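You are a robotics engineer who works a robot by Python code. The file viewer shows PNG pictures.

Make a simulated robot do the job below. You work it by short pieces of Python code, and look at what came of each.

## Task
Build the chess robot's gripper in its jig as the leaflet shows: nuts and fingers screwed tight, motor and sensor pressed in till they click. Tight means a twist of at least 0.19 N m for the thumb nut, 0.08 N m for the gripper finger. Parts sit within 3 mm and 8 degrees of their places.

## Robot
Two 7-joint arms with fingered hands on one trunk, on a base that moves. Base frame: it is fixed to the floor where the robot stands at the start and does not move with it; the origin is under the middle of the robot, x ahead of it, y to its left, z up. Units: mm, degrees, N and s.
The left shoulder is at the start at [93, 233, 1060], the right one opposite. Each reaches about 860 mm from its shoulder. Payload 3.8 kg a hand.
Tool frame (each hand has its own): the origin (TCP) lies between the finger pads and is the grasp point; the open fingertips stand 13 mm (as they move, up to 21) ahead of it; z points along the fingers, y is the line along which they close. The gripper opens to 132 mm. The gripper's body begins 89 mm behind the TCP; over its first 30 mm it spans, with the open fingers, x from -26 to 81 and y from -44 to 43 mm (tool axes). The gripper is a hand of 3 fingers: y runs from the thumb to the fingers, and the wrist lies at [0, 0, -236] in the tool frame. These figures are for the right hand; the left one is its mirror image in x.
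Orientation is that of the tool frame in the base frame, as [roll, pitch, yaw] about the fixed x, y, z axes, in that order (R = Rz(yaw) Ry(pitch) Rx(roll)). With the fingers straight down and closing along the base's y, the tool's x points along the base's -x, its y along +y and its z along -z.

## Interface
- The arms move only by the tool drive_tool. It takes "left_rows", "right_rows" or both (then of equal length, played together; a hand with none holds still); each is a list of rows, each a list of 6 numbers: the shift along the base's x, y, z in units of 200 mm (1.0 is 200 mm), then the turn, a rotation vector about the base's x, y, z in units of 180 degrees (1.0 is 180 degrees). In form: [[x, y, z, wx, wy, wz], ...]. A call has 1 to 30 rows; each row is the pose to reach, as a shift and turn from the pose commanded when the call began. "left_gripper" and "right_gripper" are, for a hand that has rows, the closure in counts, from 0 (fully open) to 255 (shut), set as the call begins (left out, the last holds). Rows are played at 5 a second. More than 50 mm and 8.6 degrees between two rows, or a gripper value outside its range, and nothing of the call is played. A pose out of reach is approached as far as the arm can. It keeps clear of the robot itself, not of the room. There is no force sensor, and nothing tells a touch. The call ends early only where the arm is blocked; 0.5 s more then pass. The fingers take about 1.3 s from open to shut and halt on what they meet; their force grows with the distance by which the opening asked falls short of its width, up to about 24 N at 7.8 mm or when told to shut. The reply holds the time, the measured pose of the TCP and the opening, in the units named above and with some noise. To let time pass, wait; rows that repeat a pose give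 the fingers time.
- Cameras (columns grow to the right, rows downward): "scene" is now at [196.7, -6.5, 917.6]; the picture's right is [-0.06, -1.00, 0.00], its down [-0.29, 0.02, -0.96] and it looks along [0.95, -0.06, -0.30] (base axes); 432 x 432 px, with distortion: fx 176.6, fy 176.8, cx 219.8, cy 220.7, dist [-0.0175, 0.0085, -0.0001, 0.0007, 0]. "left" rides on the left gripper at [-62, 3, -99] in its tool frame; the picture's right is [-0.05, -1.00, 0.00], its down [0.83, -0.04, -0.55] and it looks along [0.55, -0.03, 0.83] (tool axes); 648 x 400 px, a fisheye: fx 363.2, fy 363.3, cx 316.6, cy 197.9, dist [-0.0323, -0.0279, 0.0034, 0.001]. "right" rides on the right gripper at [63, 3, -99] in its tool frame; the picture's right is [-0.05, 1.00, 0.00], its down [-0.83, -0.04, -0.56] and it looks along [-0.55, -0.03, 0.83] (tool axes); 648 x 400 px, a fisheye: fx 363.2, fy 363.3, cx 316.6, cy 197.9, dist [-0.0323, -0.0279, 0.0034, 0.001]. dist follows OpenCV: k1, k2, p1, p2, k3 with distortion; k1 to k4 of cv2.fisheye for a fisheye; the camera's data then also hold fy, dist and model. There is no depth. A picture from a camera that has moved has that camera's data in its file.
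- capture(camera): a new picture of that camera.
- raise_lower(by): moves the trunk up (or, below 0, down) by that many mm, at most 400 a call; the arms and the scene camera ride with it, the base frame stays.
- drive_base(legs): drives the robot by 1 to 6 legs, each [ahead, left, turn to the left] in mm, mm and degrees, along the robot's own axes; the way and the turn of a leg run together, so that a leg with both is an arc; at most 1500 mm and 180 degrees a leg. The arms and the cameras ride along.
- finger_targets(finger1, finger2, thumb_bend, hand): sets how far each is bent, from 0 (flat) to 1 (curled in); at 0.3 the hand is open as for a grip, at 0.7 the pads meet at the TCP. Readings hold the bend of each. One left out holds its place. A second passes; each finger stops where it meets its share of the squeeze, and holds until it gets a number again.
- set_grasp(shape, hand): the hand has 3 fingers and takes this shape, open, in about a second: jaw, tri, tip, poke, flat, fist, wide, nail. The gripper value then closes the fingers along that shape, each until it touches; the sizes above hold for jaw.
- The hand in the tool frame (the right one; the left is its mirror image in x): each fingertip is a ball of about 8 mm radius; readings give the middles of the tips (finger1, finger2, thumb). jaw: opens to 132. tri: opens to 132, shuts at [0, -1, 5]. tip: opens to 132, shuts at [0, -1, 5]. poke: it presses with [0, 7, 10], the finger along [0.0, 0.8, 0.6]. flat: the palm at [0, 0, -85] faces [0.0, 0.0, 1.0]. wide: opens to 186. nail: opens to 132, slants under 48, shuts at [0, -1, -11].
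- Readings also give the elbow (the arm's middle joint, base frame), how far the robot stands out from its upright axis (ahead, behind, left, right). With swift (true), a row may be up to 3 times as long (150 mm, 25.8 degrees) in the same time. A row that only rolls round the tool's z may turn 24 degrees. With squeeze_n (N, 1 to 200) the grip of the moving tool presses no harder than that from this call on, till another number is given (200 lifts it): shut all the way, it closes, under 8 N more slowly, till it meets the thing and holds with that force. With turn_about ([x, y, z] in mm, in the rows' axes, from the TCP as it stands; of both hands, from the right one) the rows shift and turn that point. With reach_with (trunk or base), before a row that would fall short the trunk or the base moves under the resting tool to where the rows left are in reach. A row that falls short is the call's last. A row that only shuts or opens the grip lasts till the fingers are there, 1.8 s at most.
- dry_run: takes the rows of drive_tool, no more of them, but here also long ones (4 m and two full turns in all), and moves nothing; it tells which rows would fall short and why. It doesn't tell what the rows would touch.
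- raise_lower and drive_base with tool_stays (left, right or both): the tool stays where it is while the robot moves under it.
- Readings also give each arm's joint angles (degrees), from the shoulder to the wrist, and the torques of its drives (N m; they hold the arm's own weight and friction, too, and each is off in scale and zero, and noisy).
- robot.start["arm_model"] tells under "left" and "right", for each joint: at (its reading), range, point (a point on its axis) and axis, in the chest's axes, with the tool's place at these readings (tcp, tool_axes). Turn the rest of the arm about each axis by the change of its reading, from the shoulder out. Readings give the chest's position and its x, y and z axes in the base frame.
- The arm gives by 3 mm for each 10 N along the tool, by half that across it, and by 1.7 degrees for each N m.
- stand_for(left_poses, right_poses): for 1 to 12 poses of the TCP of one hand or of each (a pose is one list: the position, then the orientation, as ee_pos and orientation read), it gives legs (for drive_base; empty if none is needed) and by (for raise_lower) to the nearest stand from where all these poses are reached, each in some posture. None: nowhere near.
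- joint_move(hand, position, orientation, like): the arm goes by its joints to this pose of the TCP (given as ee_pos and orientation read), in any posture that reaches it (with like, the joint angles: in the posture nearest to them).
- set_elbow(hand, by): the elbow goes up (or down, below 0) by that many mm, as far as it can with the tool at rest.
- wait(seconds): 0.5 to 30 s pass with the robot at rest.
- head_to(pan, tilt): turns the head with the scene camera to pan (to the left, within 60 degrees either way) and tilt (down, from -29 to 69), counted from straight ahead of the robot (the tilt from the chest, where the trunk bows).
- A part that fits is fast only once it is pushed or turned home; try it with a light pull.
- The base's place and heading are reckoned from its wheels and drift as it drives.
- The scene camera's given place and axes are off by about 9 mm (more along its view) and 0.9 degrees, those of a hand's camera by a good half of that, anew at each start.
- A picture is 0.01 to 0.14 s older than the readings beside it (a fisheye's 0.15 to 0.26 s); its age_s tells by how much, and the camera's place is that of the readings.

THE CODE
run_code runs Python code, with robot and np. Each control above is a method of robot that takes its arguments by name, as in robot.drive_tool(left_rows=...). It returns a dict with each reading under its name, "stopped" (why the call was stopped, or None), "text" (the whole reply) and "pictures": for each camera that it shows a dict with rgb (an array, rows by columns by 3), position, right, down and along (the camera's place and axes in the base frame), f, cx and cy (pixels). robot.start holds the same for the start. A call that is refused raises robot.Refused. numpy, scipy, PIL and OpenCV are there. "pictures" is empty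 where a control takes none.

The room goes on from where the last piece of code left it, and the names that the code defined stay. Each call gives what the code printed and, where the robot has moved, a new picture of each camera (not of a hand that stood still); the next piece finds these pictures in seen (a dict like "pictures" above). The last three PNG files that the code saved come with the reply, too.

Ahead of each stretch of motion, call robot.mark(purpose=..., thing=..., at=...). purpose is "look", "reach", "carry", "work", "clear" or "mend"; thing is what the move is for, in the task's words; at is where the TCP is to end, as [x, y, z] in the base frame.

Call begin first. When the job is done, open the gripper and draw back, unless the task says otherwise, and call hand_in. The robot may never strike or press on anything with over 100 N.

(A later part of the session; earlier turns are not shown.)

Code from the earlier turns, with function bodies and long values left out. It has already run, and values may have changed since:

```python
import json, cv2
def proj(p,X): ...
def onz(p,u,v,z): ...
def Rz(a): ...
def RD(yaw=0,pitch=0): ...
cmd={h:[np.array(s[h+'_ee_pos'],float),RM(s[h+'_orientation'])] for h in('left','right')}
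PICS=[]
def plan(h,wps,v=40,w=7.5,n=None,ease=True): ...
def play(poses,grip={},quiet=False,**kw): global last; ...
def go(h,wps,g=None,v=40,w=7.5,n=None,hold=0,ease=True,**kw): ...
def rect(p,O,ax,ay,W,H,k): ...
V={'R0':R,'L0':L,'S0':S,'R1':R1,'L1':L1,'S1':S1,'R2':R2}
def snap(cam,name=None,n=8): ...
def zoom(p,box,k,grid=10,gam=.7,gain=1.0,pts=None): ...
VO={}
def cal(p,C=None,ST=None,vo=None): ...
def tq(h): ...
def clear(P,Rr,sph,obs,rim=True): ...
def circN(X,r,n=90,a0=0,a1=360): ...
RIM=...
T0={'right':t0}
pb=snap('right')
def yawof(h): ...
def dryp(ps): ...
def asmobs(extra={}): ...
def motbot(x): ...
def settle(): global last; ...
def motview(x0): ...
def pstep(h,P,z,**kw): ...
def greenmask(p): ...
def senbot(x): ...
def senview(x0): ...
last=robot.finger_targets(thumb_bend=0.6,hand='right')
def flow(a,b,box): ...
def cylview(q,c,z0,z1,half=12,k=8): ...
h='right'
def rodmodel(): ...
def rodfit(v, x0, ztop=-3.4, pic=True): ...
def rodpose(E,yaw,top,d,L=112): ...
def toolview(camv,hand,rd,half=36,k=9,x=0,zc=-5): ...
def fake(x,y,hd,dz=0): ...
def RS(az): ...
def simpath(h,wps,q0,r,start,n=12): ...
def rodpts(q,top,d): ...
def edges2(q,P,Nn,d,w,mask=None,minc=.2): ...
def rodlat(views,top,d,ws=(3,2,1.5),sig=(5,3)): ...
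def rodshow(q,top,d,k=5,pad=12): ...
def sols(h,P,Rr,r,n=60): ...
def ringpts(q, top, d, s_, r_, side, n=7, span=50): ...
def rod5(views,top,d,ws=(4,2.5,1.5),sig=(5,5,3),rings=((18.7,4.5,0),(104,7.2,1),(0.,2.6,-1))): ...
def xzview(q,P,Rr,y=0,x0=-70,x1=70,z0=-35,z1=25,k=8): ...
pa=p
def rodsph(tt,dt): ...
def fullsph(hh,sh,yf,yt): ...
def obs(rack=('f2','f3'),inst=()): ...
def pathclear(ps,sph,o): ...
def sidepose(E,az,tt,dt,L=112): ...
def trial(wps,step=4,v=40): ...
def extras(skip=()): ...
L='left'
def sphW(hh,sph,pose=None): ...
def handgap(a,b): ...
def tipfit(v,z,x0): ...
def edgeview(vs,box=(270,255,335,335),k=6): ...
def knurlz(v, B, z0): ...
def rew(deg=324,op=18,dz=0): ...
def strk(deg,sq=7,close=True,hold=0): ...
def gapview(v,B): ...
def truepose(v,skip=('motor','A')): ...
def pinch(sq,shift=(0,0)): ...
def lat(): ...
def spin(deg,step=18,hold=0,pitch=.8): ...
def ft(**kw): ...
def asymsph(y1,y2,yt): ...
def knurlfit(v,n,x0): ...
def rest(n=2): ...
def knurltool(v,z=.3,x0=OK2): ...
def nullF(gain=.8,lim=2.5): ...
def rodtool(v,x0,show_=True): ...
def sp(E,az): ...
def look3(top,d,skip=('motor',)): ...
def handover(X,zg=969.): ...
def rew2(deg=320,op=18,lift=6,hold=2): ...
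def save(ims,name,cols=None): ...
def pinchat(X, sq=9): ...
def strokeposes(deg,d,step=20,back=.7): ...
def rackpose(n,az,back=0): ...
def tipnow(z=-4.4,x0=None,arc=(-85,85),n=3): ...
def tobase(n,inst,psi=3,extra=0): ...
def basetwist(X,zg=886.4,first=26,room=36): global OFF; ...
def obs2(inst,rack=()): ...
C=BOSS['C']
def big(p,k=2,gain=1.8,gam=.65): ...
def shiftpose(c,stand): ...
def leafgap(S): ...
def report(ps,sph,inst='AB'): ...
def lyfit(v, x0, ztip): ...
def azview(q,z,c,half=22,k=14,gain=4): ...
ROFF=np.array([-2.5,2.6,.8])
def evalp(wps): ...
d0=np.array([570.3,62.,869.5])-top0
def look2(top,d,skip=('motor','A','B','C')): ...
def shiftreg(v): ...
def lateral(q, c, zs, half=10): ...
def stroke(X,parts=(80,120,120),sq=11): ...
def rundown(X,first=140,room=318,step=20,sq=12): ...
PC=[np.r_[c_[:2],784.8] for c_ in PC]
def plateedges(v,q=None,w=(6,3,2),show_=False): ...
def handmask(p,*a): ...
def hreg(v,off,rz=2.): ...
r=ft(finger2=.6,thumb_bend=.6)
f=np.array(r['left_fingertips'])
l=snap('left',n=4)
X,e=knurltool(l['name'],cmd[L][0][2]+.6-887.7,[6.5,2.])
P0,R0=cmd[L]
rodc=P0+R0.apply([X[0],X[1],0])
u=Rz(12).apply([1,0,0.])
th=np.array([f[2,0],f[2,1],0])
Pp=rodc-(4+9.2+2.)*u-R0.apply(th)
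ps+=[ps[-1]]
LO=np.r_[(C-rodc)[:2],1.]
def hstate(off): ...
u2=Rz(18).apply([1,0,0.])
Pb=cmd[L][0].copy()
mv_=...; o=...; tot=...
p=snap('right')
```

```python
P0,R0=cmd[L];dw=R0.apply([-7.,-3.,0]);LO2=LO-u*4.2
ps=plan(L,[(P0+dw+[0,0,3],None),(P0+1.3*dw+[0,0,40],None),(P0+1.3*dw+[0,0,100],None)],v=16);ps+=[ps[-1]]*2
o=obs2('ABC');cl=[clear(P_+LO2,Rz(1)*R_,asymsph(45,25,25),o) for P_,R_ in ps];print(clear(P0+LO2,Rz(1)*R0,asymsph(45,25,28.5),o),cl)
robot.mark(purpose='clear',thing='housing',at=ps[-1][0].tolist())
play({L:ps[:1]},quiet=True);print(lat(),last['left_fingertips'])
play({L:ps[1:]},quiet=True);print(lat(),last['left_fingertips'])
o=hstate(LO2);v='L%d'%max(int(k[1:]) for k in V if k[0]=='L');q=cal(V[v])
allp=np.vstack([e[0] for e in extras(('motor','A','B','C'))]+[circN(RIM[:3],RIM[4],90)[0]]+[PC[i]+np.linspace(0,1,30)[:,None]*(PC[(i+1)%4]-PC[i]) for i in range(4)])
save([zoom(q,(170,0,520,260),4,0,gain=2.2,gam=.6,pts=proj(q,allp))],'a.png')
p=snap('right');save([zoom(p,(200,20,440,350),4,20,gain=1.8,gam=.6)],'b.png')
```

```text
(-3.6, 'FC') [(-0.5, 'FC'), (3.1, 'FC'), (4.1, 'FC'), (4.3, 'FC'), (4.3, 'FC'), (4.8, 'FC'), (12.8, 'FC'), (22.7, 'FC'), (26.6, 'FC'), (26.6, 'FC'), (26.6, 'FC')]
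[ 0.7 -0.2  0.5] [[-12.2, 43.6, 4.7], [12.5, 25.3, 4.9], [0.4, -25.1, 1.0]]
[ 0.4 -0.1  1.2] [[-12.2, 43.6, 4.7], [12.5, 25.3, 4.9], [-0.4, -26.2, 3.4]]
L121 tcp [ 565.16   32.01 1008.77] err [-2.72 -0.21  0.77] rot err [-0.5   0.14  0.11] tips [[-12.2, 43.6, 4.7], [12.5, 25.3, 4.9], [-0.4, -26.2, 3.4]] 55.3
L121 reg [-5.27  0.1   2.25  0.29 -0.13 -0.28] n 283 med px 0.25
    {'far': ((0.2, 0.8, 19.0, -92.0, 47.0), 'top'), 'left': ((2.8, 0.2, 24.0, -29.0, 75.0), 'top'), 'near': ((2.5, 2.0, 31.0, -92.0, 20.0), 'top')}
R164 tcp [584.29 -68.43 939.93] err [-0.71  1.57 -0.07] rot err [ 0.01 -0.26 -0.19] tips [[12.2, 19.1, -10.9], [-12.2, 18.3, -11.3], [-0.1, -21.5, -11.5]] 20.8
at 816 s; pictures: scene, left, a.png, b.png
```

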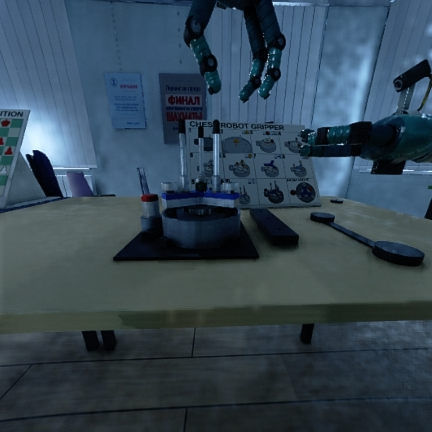

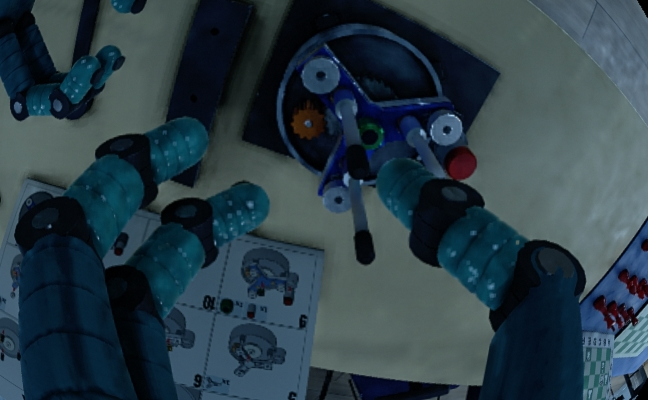

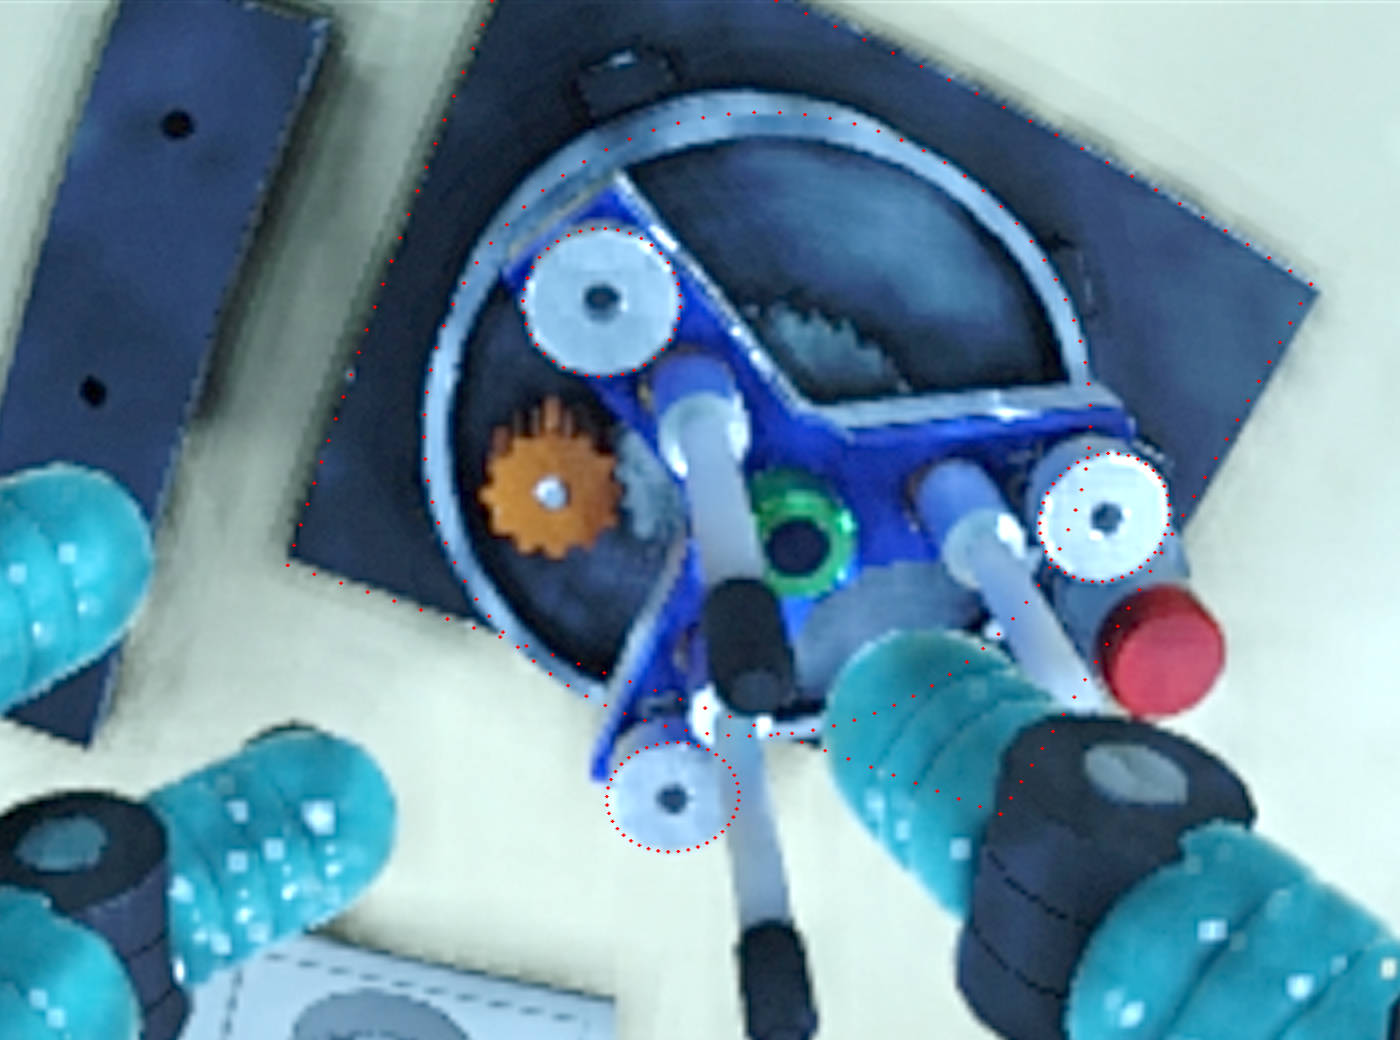

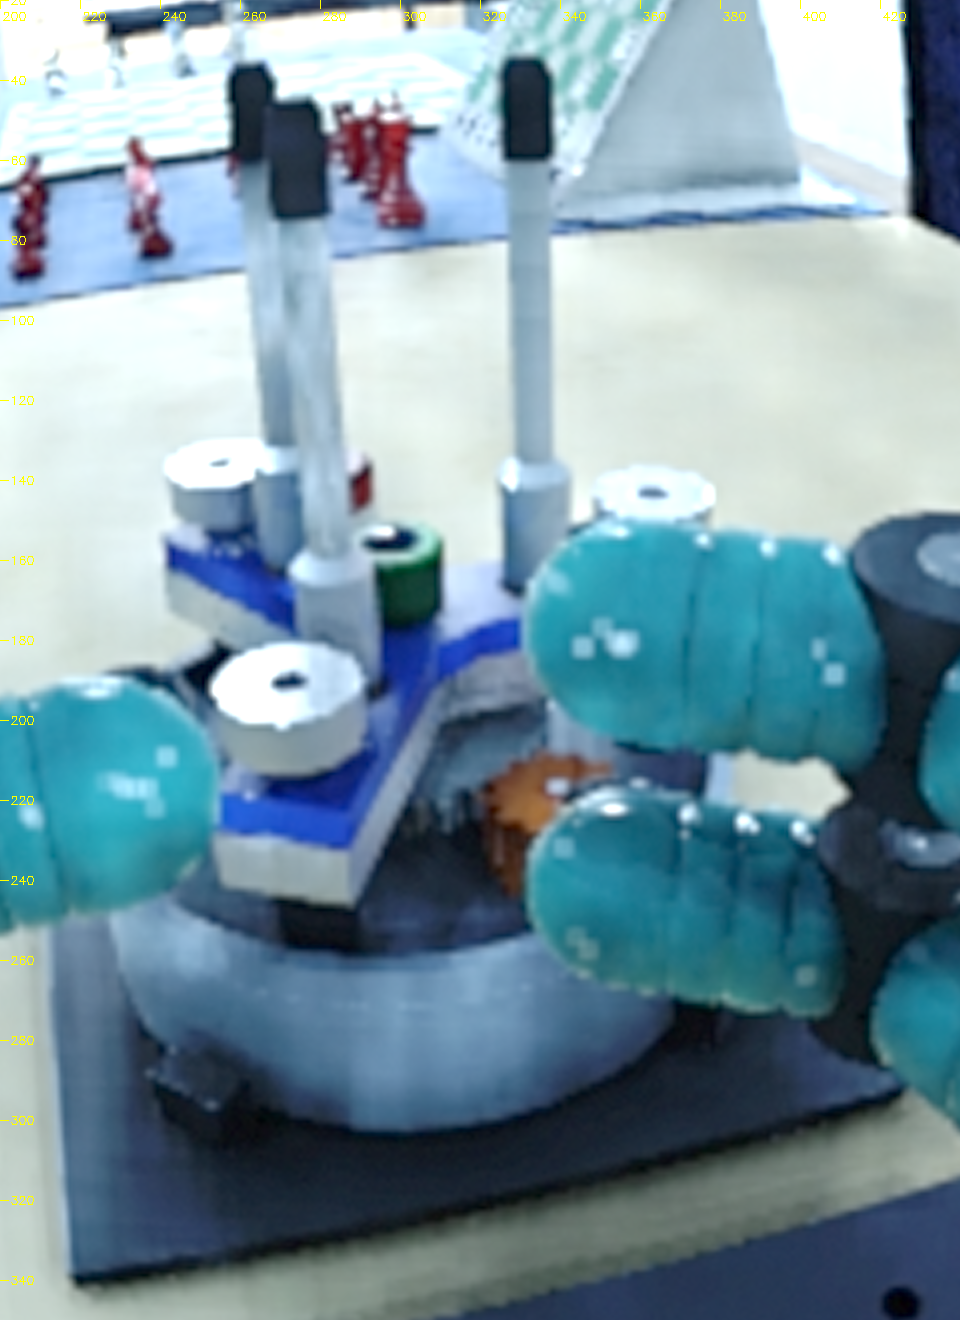

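```python
l=snap('left',n=12);v=l['name'];hstate.rz=0;hreg(v,LO2+[-2,0,0],rz=0.);q=cal(V[v])
def cornerviews(q,k=16,half=14):
    ims=[]
    for c_ in PC:
        ex=Rz(12.1).apply([1,0,0.]);ey=Rz(12.1).apply([0,-1,0.])
        im=rect(q,c_-half*ex-half*ey,ex,ey,2*half,2*half,k);im=np.ascontiguousarray((255*np.clip(2*im/255.,0,1)**.6).astype(np.uint8))
        for a in range(-10,11,2): cv2.circle(im,(int((half+a)*k),half*k),1,(255,0,0),-1);cv2.circle(im,(half*k,int((half+a)*k)),1,(255,0,0),-1)
        ims.append(im)
    return ims
save(cornerviews(q)+cornerviews(cal(V['L3']))+cornerviews(cal(V['L112'])),'a.png',4)
print(plateedges(v)[0])
```

```text
L122 tcp [ 565.16   32.01 1008.77] err [-2.72 -0.21  0.77] rot err [-0.5   0.14  0.11] tips [[-12.2, 43.6, 4.7], [12.5, 25.3, 4.9], [-0.4, -26.2, 3.4]] 55.3
L122 reg [-5.22  0.04  2.26  0.3  -0.12 -0.28] n 283 med px 0.25
{'far': (np.float64(0.2), np.float64(0.8), 19, -92, 47, 'top'), 'left': (np.float64(2.8), np.float64(0.2), 24, -29, 75, 'top'), 'near': (np.float64(2.4), np.float64(1.9), 31, -92, 20, 'top')}
at 816 s; pictures: a.png
```

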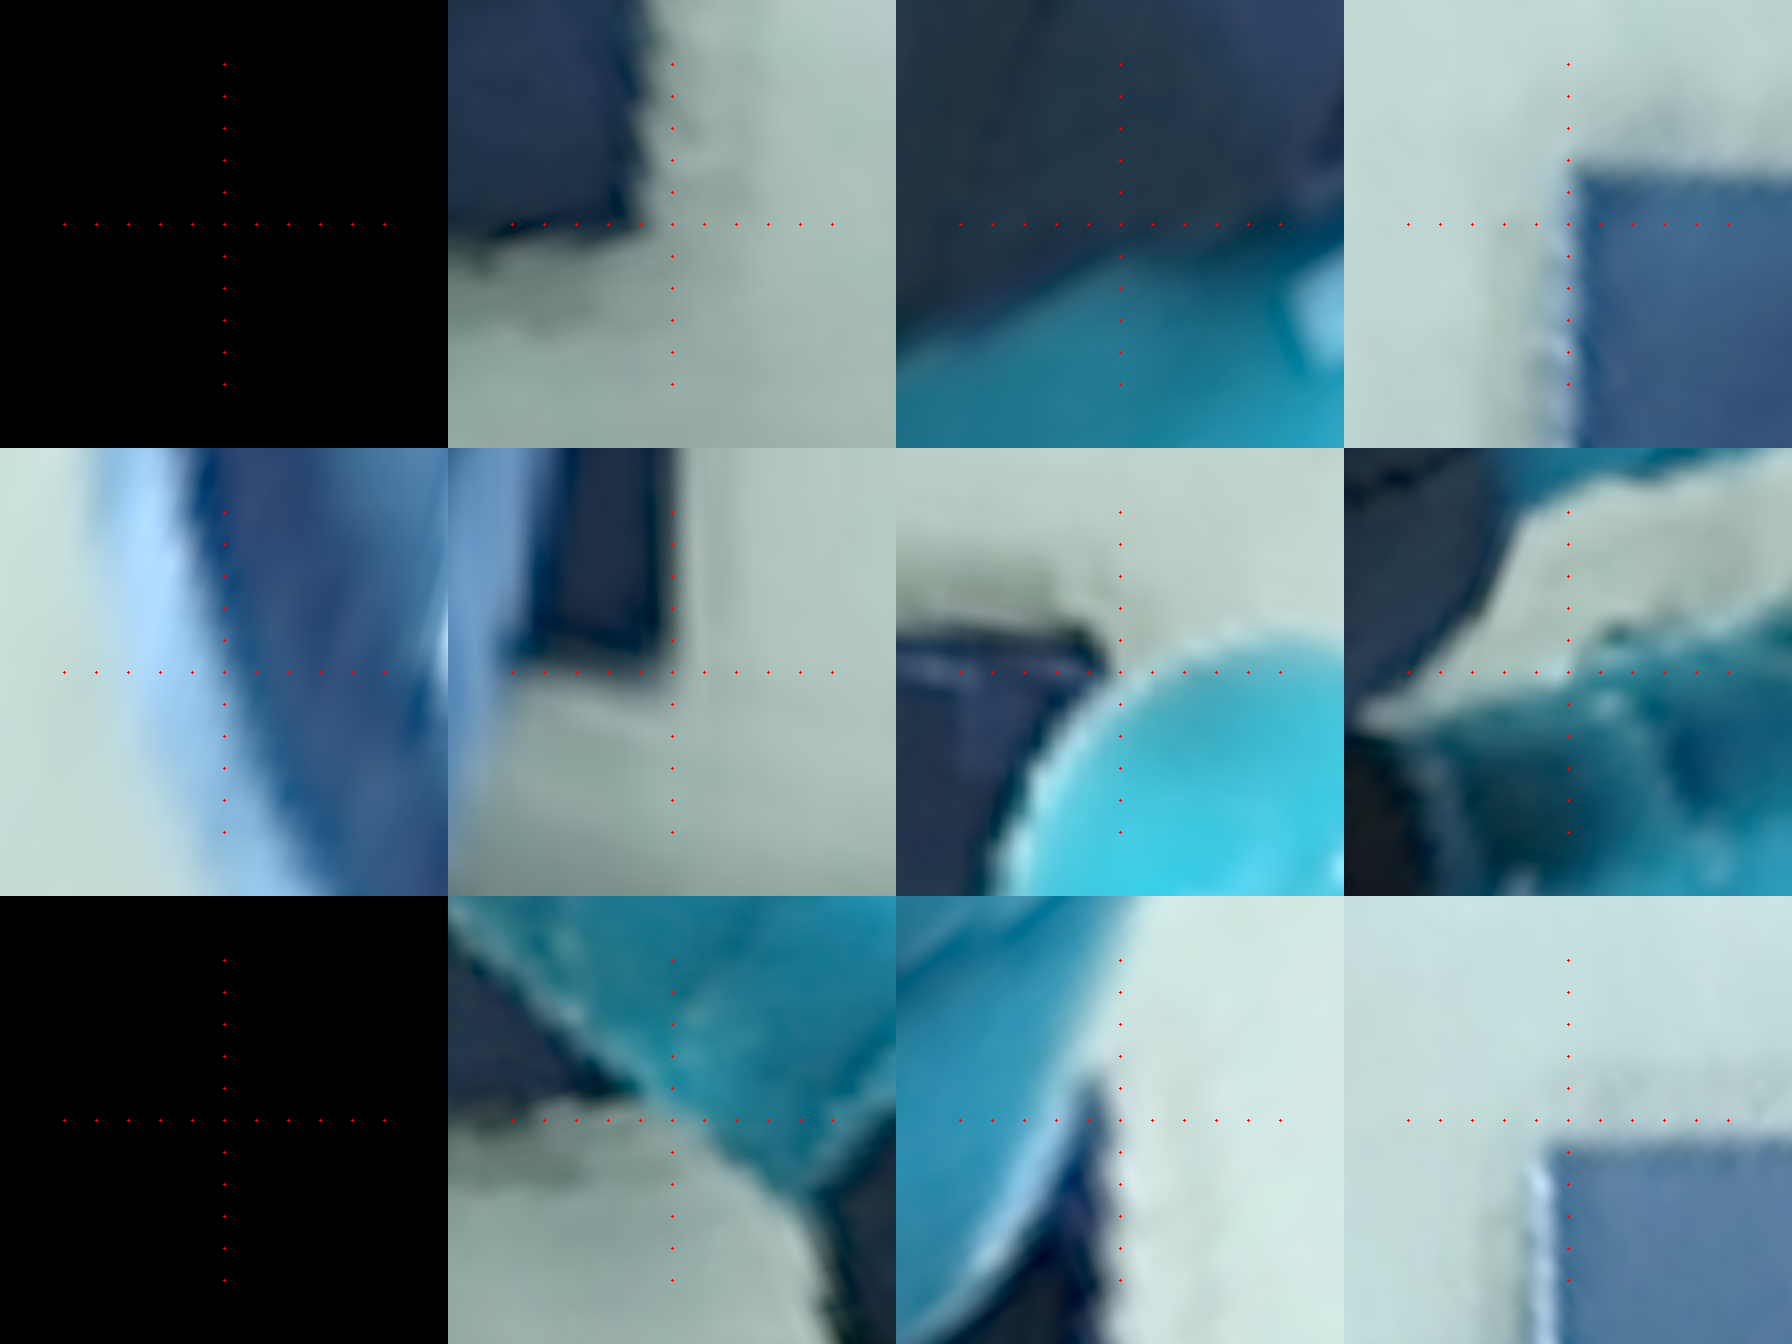

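```python
cand=[p_ for p_ in PICS if p_['cam']=='right' and 750<p_['t']<758];print([p_['t'] for p_ in cand])
pa=cand[0];pb=snap('right',n=12);qb=cal(pb,vo=np.zeros(6))
def gray(p_):
    g=np.asarray(p_['rgb'],np.float32).mean(2);g=np.log(g+4);return g
def shiftof(a,b,u_,v_,hw=10,k=8,sr=14):
    A_=cv2.resize(gray(a)[v_-hw:v_+hw,u_-hw:u_+hw],None,fx=k,fy=k,interpolation=cv2.INTER_CUBIC);B_=cv2.resize(gray(b)[v_-hw-sr:v_+hw+sr,u_-hw-sr:u_+hw+sr],None,fx=k,fy=k,interpolation=cv2.INTER_CUBIC)
    m=cv2.matchTemplate(B_,A_,cv2.TM_CCOEFF_NORMED);y_,x_=np.unravel_index(m.argmax(),m.shape);return np.array([x_/k-sr,y_/k-sr]),round(float(m.max()),2)
ref=[shiftof(pa,pb,*uv,sr=5) for uv in((219,338),(283,357),(333,373),(418,295))];print('fixed things',ref);d0=np.mean([r_[0] for r_ in ref[:3]],0)
for nm,uv,z in(('nutC',(271,190),880),('nutB',(253,137),880),('nutA',(361,144),880),('arm end',(272,238),853),('rim',(300,260),830),('foot',(300,300),785)):
    d_,sc=shiftof(pa,pb,*uv,hw=9 if nm[:3]=='nut' else 14,sr=8);d_=d_-d0;X0=onz(qb,*uv,z);X1=onz(qb,*(np.array(uv)+d_),z);print(nm,d_,sc,'far,left',Rz(-12.1).apply(X1-X0)[:2])
save([zoom(dict(rgb=x_['rgb']),(200,110,400,350),4,20,gain=1.8,gam=.6) for x_ in(pa,pb)],'a.png')
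```

```text
[]
Traceback (most recent call last):
  File "code336", line 2, in <module>
    pa=cand[0];pb=snap('right',n=12);qb=cal(pb,vo=np.zeros(6))
       ~~~~^^^
IndexError: list index out of range
at 816 s; pictures: none, as the robot has not moved
```

```python
def gray(p_):
    g=np.asarray(p_['rgb'],np.float32).mean(2);g=np.log(g+4);return g
def shiftof(a,b,u_,v_,hw=10,k=8,sr=14):
    A_=cv2.resize(gray(a)[v_-hw:v_+hw,u_-hw:u_+hw],None,fx=k,fy=k,interpolation=cv2.INTER_CUBIC);B_=cv2.resize(gray(b)[v_-hw-sr:v_+hw+sr,u_-hw-sr:u_+hw+sr],None,fx=k,fy=k,interpolation=cv2.INTER_CUBIC)
    m=cv2.matchTemplate(B_,A_,cv2.TM_CCOEFF_NORMED);y_,x_=np.unravel_index(m.argmax(),m.shape);return np.array([x_/k-sr,y_/k-sr]),round(float(m.max()),2)
pa=V['R160'];pb=snap('right',n=12);qb=cal(pb,vo=np.zeros(6))
ref=[shiftof(pa,pb,*uv,sr=5) for uv in((219,338),(283,357),(333,373),(418,295))];print('fixed things',ref);d0=np.mean([r_[0] for r_ in ref[:3]],0)
for nm,uv,z in(('nutC',(264,190),880),('nutB',(251,136),880),('nutA',(360,143),880),('sensor',(293,155),878),('arm end',(272,238),853),('rim',(300,260),830),('foot',(300,300),785)):
    d_,sc=shiftof(pa,pb,*uv,hw=8 if nm[:3] in('nut','sen') else 13,sr=11);d_=d_-d0;X0=onz(qb,*uv,z);X1=onz(qb,*(np.array(uv)+d_),z);print(nm,d_,sc,'far,left',Rz(-12.1).apply(X1-X0)[:2])
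# scene camera: housing wall against the plate's front corners, now and at the start of this stand
s=snap('scene',n=12)
save([zoom(V[v_],(100,190,270,270),10,10,gain=2.2,gam=.6) for v_ in('S74',s['name'])],'a.png')
for uv in((116,260),(257,258),(163,225),(238,225),(149,205),(228,186),(167,186)): print(uv,shiftof(V['S74'],s,*uv,hw=6,sr=5))
```

```text
R165 tcp [584.29 -68.43 939.93] err [-0.71  1.57 -0.07] rot err [ 0.01 -0.26 -0.19] tips [[12.2, 19.1, -10.9], [-12.2, 18.3, -11.3], [-0.1, -21.5, -11.5]] 20.8
fixed things [(array([0.12, 0.38]), 0.99), (array([0.12, 0.  ]), 0.99), (array([0.  , 0.12]), 0.98), (array([0.25, 0.12]), 0.99)]
nutC [ 8.42 -0.04] 0.97 far,left [ 5.29 -1.7 ]
nutB [2.04 0.46] 0.96 far,left [ 1.63 -1.74]
nutA [ 2.92 -1.04] 0.87 far,left [2.94 1.15]
sensor [ 4.29 -0.29] 0.88 far,left [ 3.24 -0.64]
arm end [ 8.04 -0.04] 0.98 far,left [ 5.1  -1.46]
rim [ 7.04 -0.42] 0.98 far,left [ 4.79 -0.98]
foot [ 2.92 -0.29] 0.99 far,left [ 2.27 -0.33]
S83
(116, 260) (array([0., 0.]), 1.0)
(257, 258) (array([0., 0.]), 0.99)
(163, 225) (array([0.62, 0.  ]), 1.0)
(238, 225) (array([0.25, 0.38]), 0.96)
(149, 205) (array([0.38, 0.  ]), 0.99)
(228, 186) (array([0.25, 0.12]), 0.94)
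(167, 186) (array([-0.12, -0.12]), 0.93)
at 816 s; pictures: a.png
```

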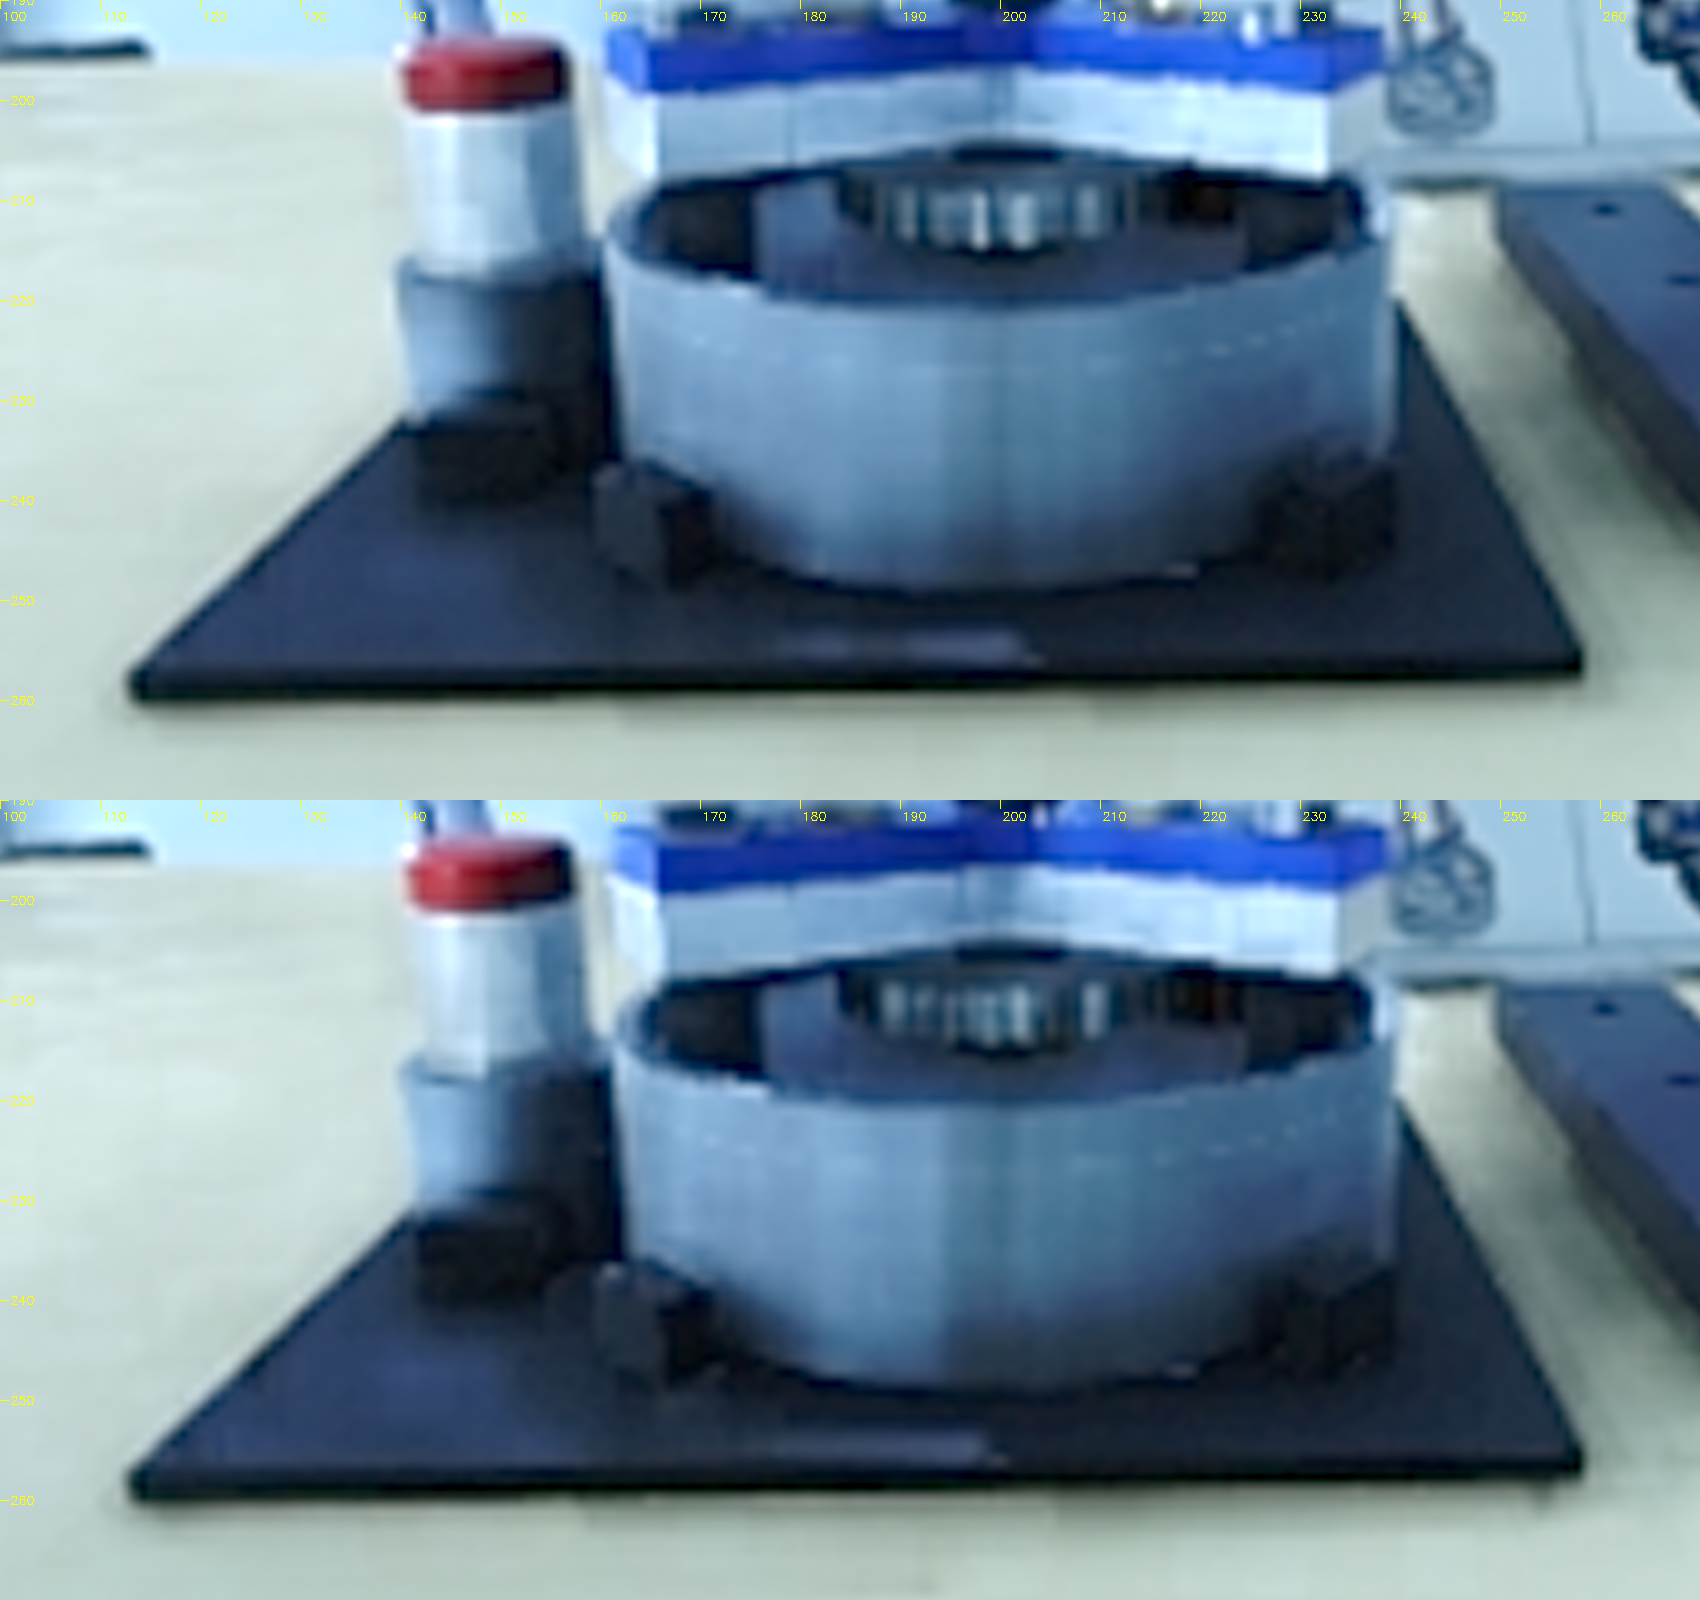

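```python
y0=yawof(L)
psL=plan(L,[([535,70,1042],RD(y0+15)),([455,190,1055],RD(y0+50))],v=28,w=7)
psR=plan(h,[([590,-160,975],RS(80))],n=len(psL));psL+=[psL[-1]]*2;psR+=[psR[-1]]*2
o=obs2('ABC');so=fullsph(L,'tri',74,75);sr=fullsph(h,'nail',74,75)
print([clear(P_+LO2,R_,so,o)[0] for P_,R_ in psL],[clear(P_+ROFF,R_,sr,o)[0] for P_,R_ in psR],[leafgap(sphW(h,sr,a)) for a in psR],min(handgap(sphW(L,so,a),sphW(h,sr,b)) for a,b in zip(psL,psR)))
if dryp({L:psL,h:psR}):
    robot.mark(purpose='clear',thing="chess robot's gripper",at=psL[-1][0].tolist())
    r=play({L:psL,h:psR},{L:0,h:0});print(r['left_fingertips'],r['right_fingertips'])
    s=snap('scene',n=12);p=snap('right');l=snap('left')
    save([zoom(s,(90,100,350,280),6,0,gain=1.9,gam=.6)],'a.png');save([zoom(p,(0,0,648,400),2,0,gain=1.7,gam=.6)],'b.png');save([zoom(l,(0,0,648,400),2,0,gain=1.7,gam=.6)],'c.png')
```

```text
[45.3, 71.9, 67.6, 65.5, 68.9, 71.2, 76.2, 90.5, 97.3, 97.3, 97.3] [107.2, 116.7, 127.1, 137.6, 148.2, 159.0, 169.8, 180.1, 183.5, 183.5, 183.5] [193.6, 199.0, 204.7, 210.5, 216.3, 222.2, 228.0, 233.6, 235.4, 235.4, 235.4] 73.6
every row is in reach
t 818.1 stopped None
  left [452.4, 191.0, 1056.3] [179.9, 0.0, 81.4] open 130.8 q [144.1, 71.8, -70.1, 113.7, -53.8, 103.9, -120.6] err [-2.6  1.   1.3]
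  right [589.3, -157.5, 976.1] [91.4, -89.7, 168.9] open 131.4 q [125.9, 117.5, -120.9, 122.9, -152.1, -46.8, -38.7] err [-0.7  2.5  1.1]
[[-12.5, 73.9, 4.8], [11.9, 74.3, 5.0], [-0.4, -74.5, 3.9]] [[12.0, 73.9, 5.5], [-12.1, 74.3, 6.2], [-0.1, -74.3, 5.6]]
S84
R166 tcp [ 588.76 -157.74  976.23] err [-1.24  2.26  1.23] rot err [-0.14 -0.27  0.17] tips [[12.0, 73.9, 5.5], [-12.1, 74.3, 6.2], [-0.1, -74.3, 5.6]] 131.4
L123 tcp [ 451.53  189.97 1056.6 ] err [-3.47 -0.03  1.6 ] rot err [-0.01 -0.13  0.2 ] tips [[-12.5, 73.9, 4.8], [11.9, 74.3, 5.0], [-0.4, -74.5, 3.9]] 130.8
at 818 s; pictures: scene, right, left, a.png, b.png, c.png
```

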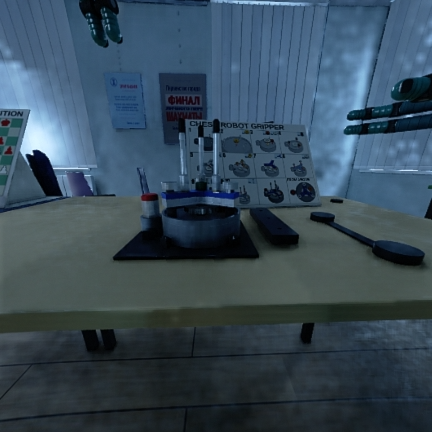

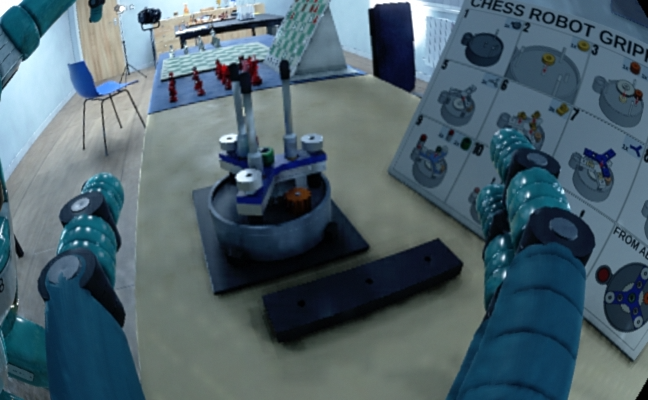

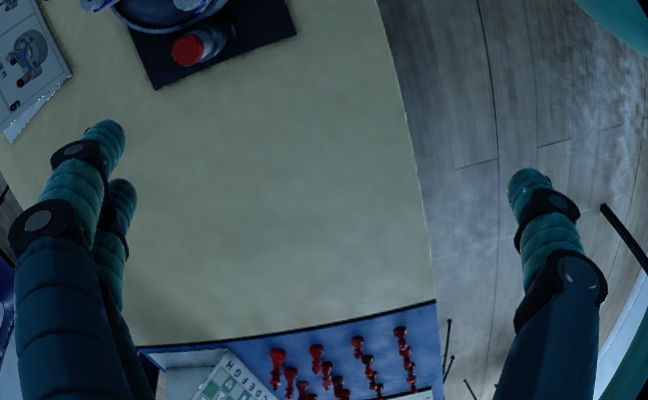

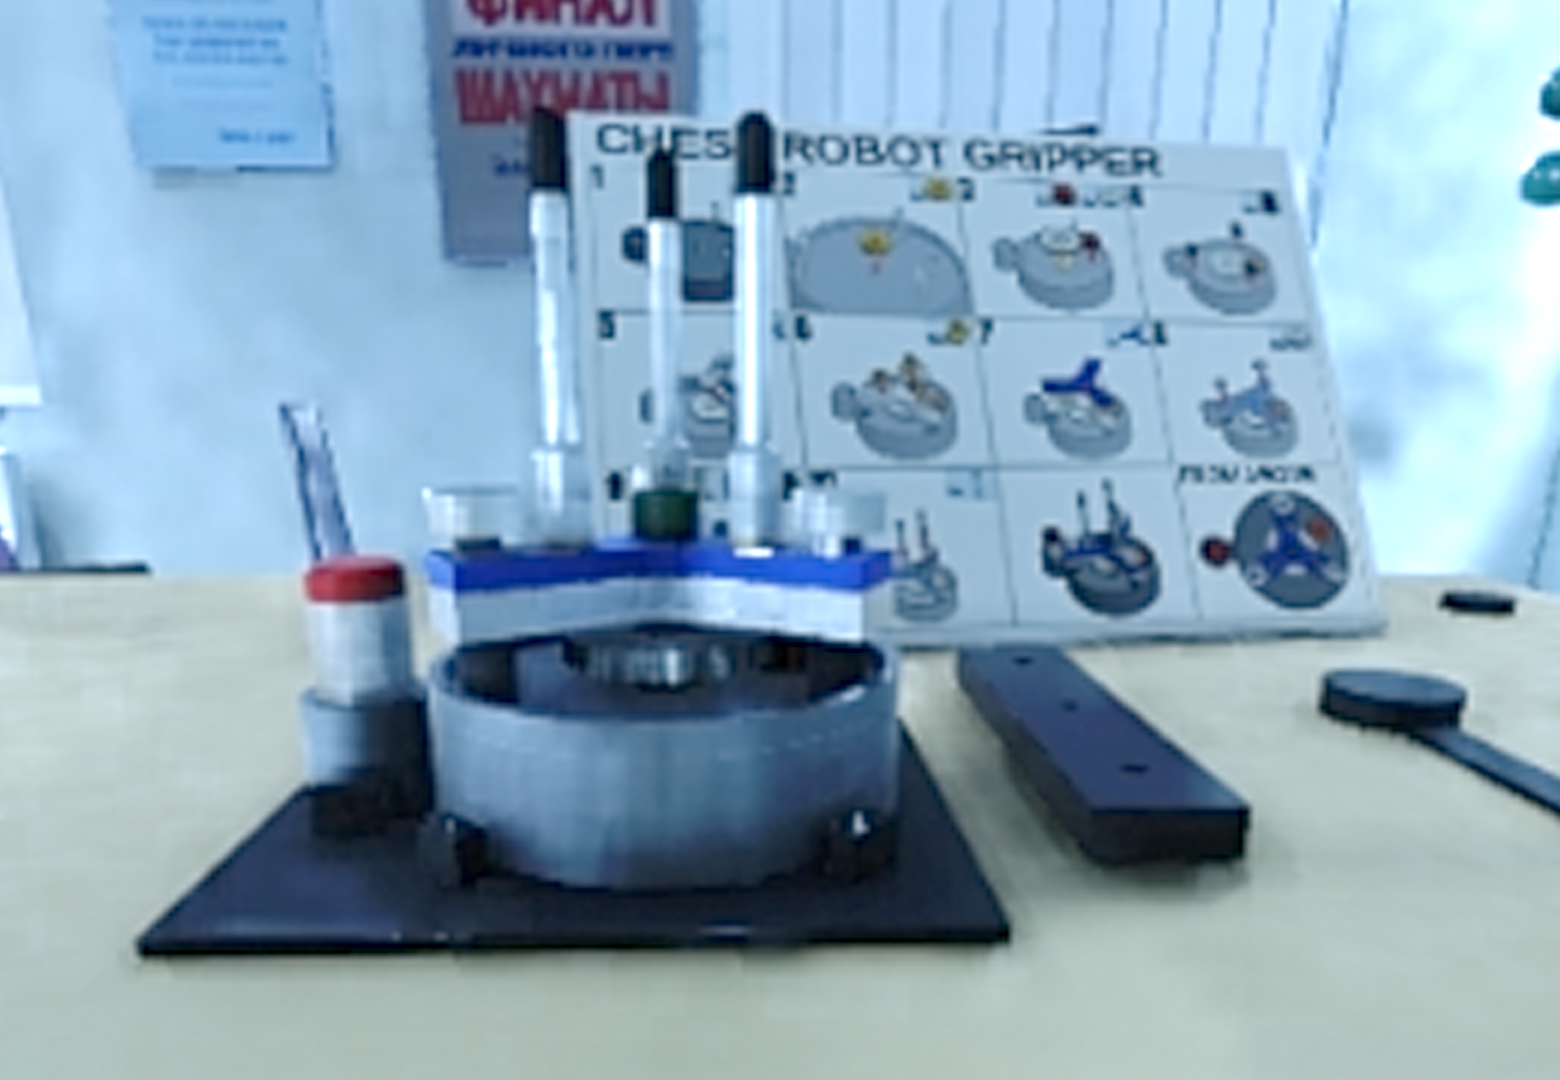

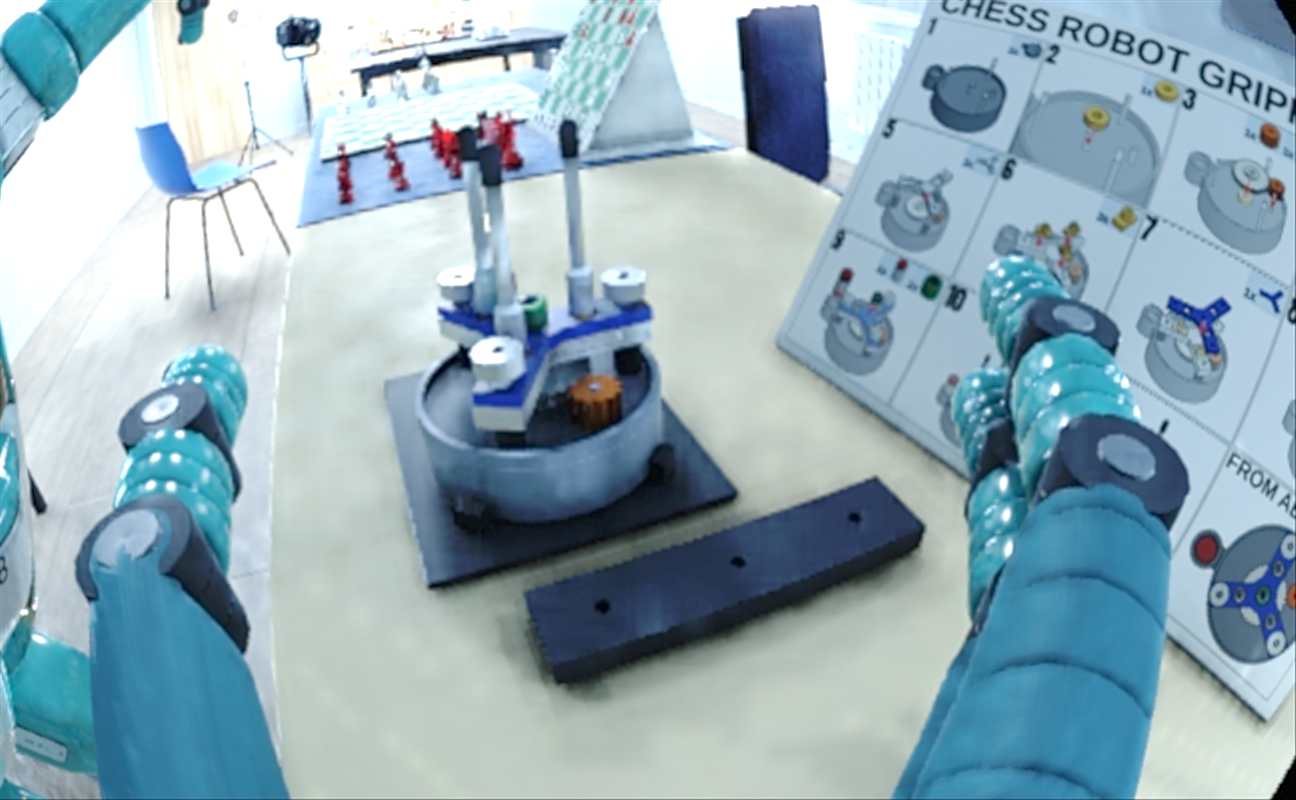

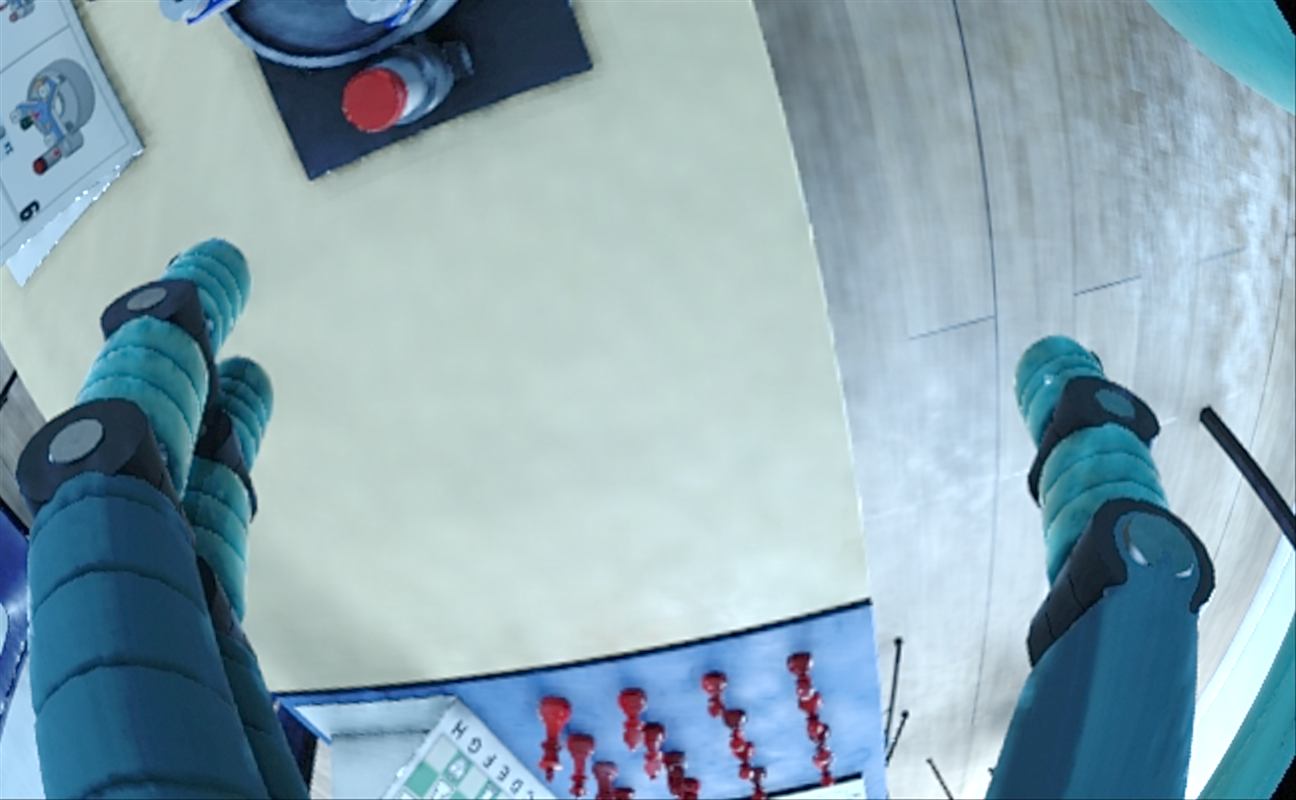

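Request:
hand_in()

```text
Handed in.
```

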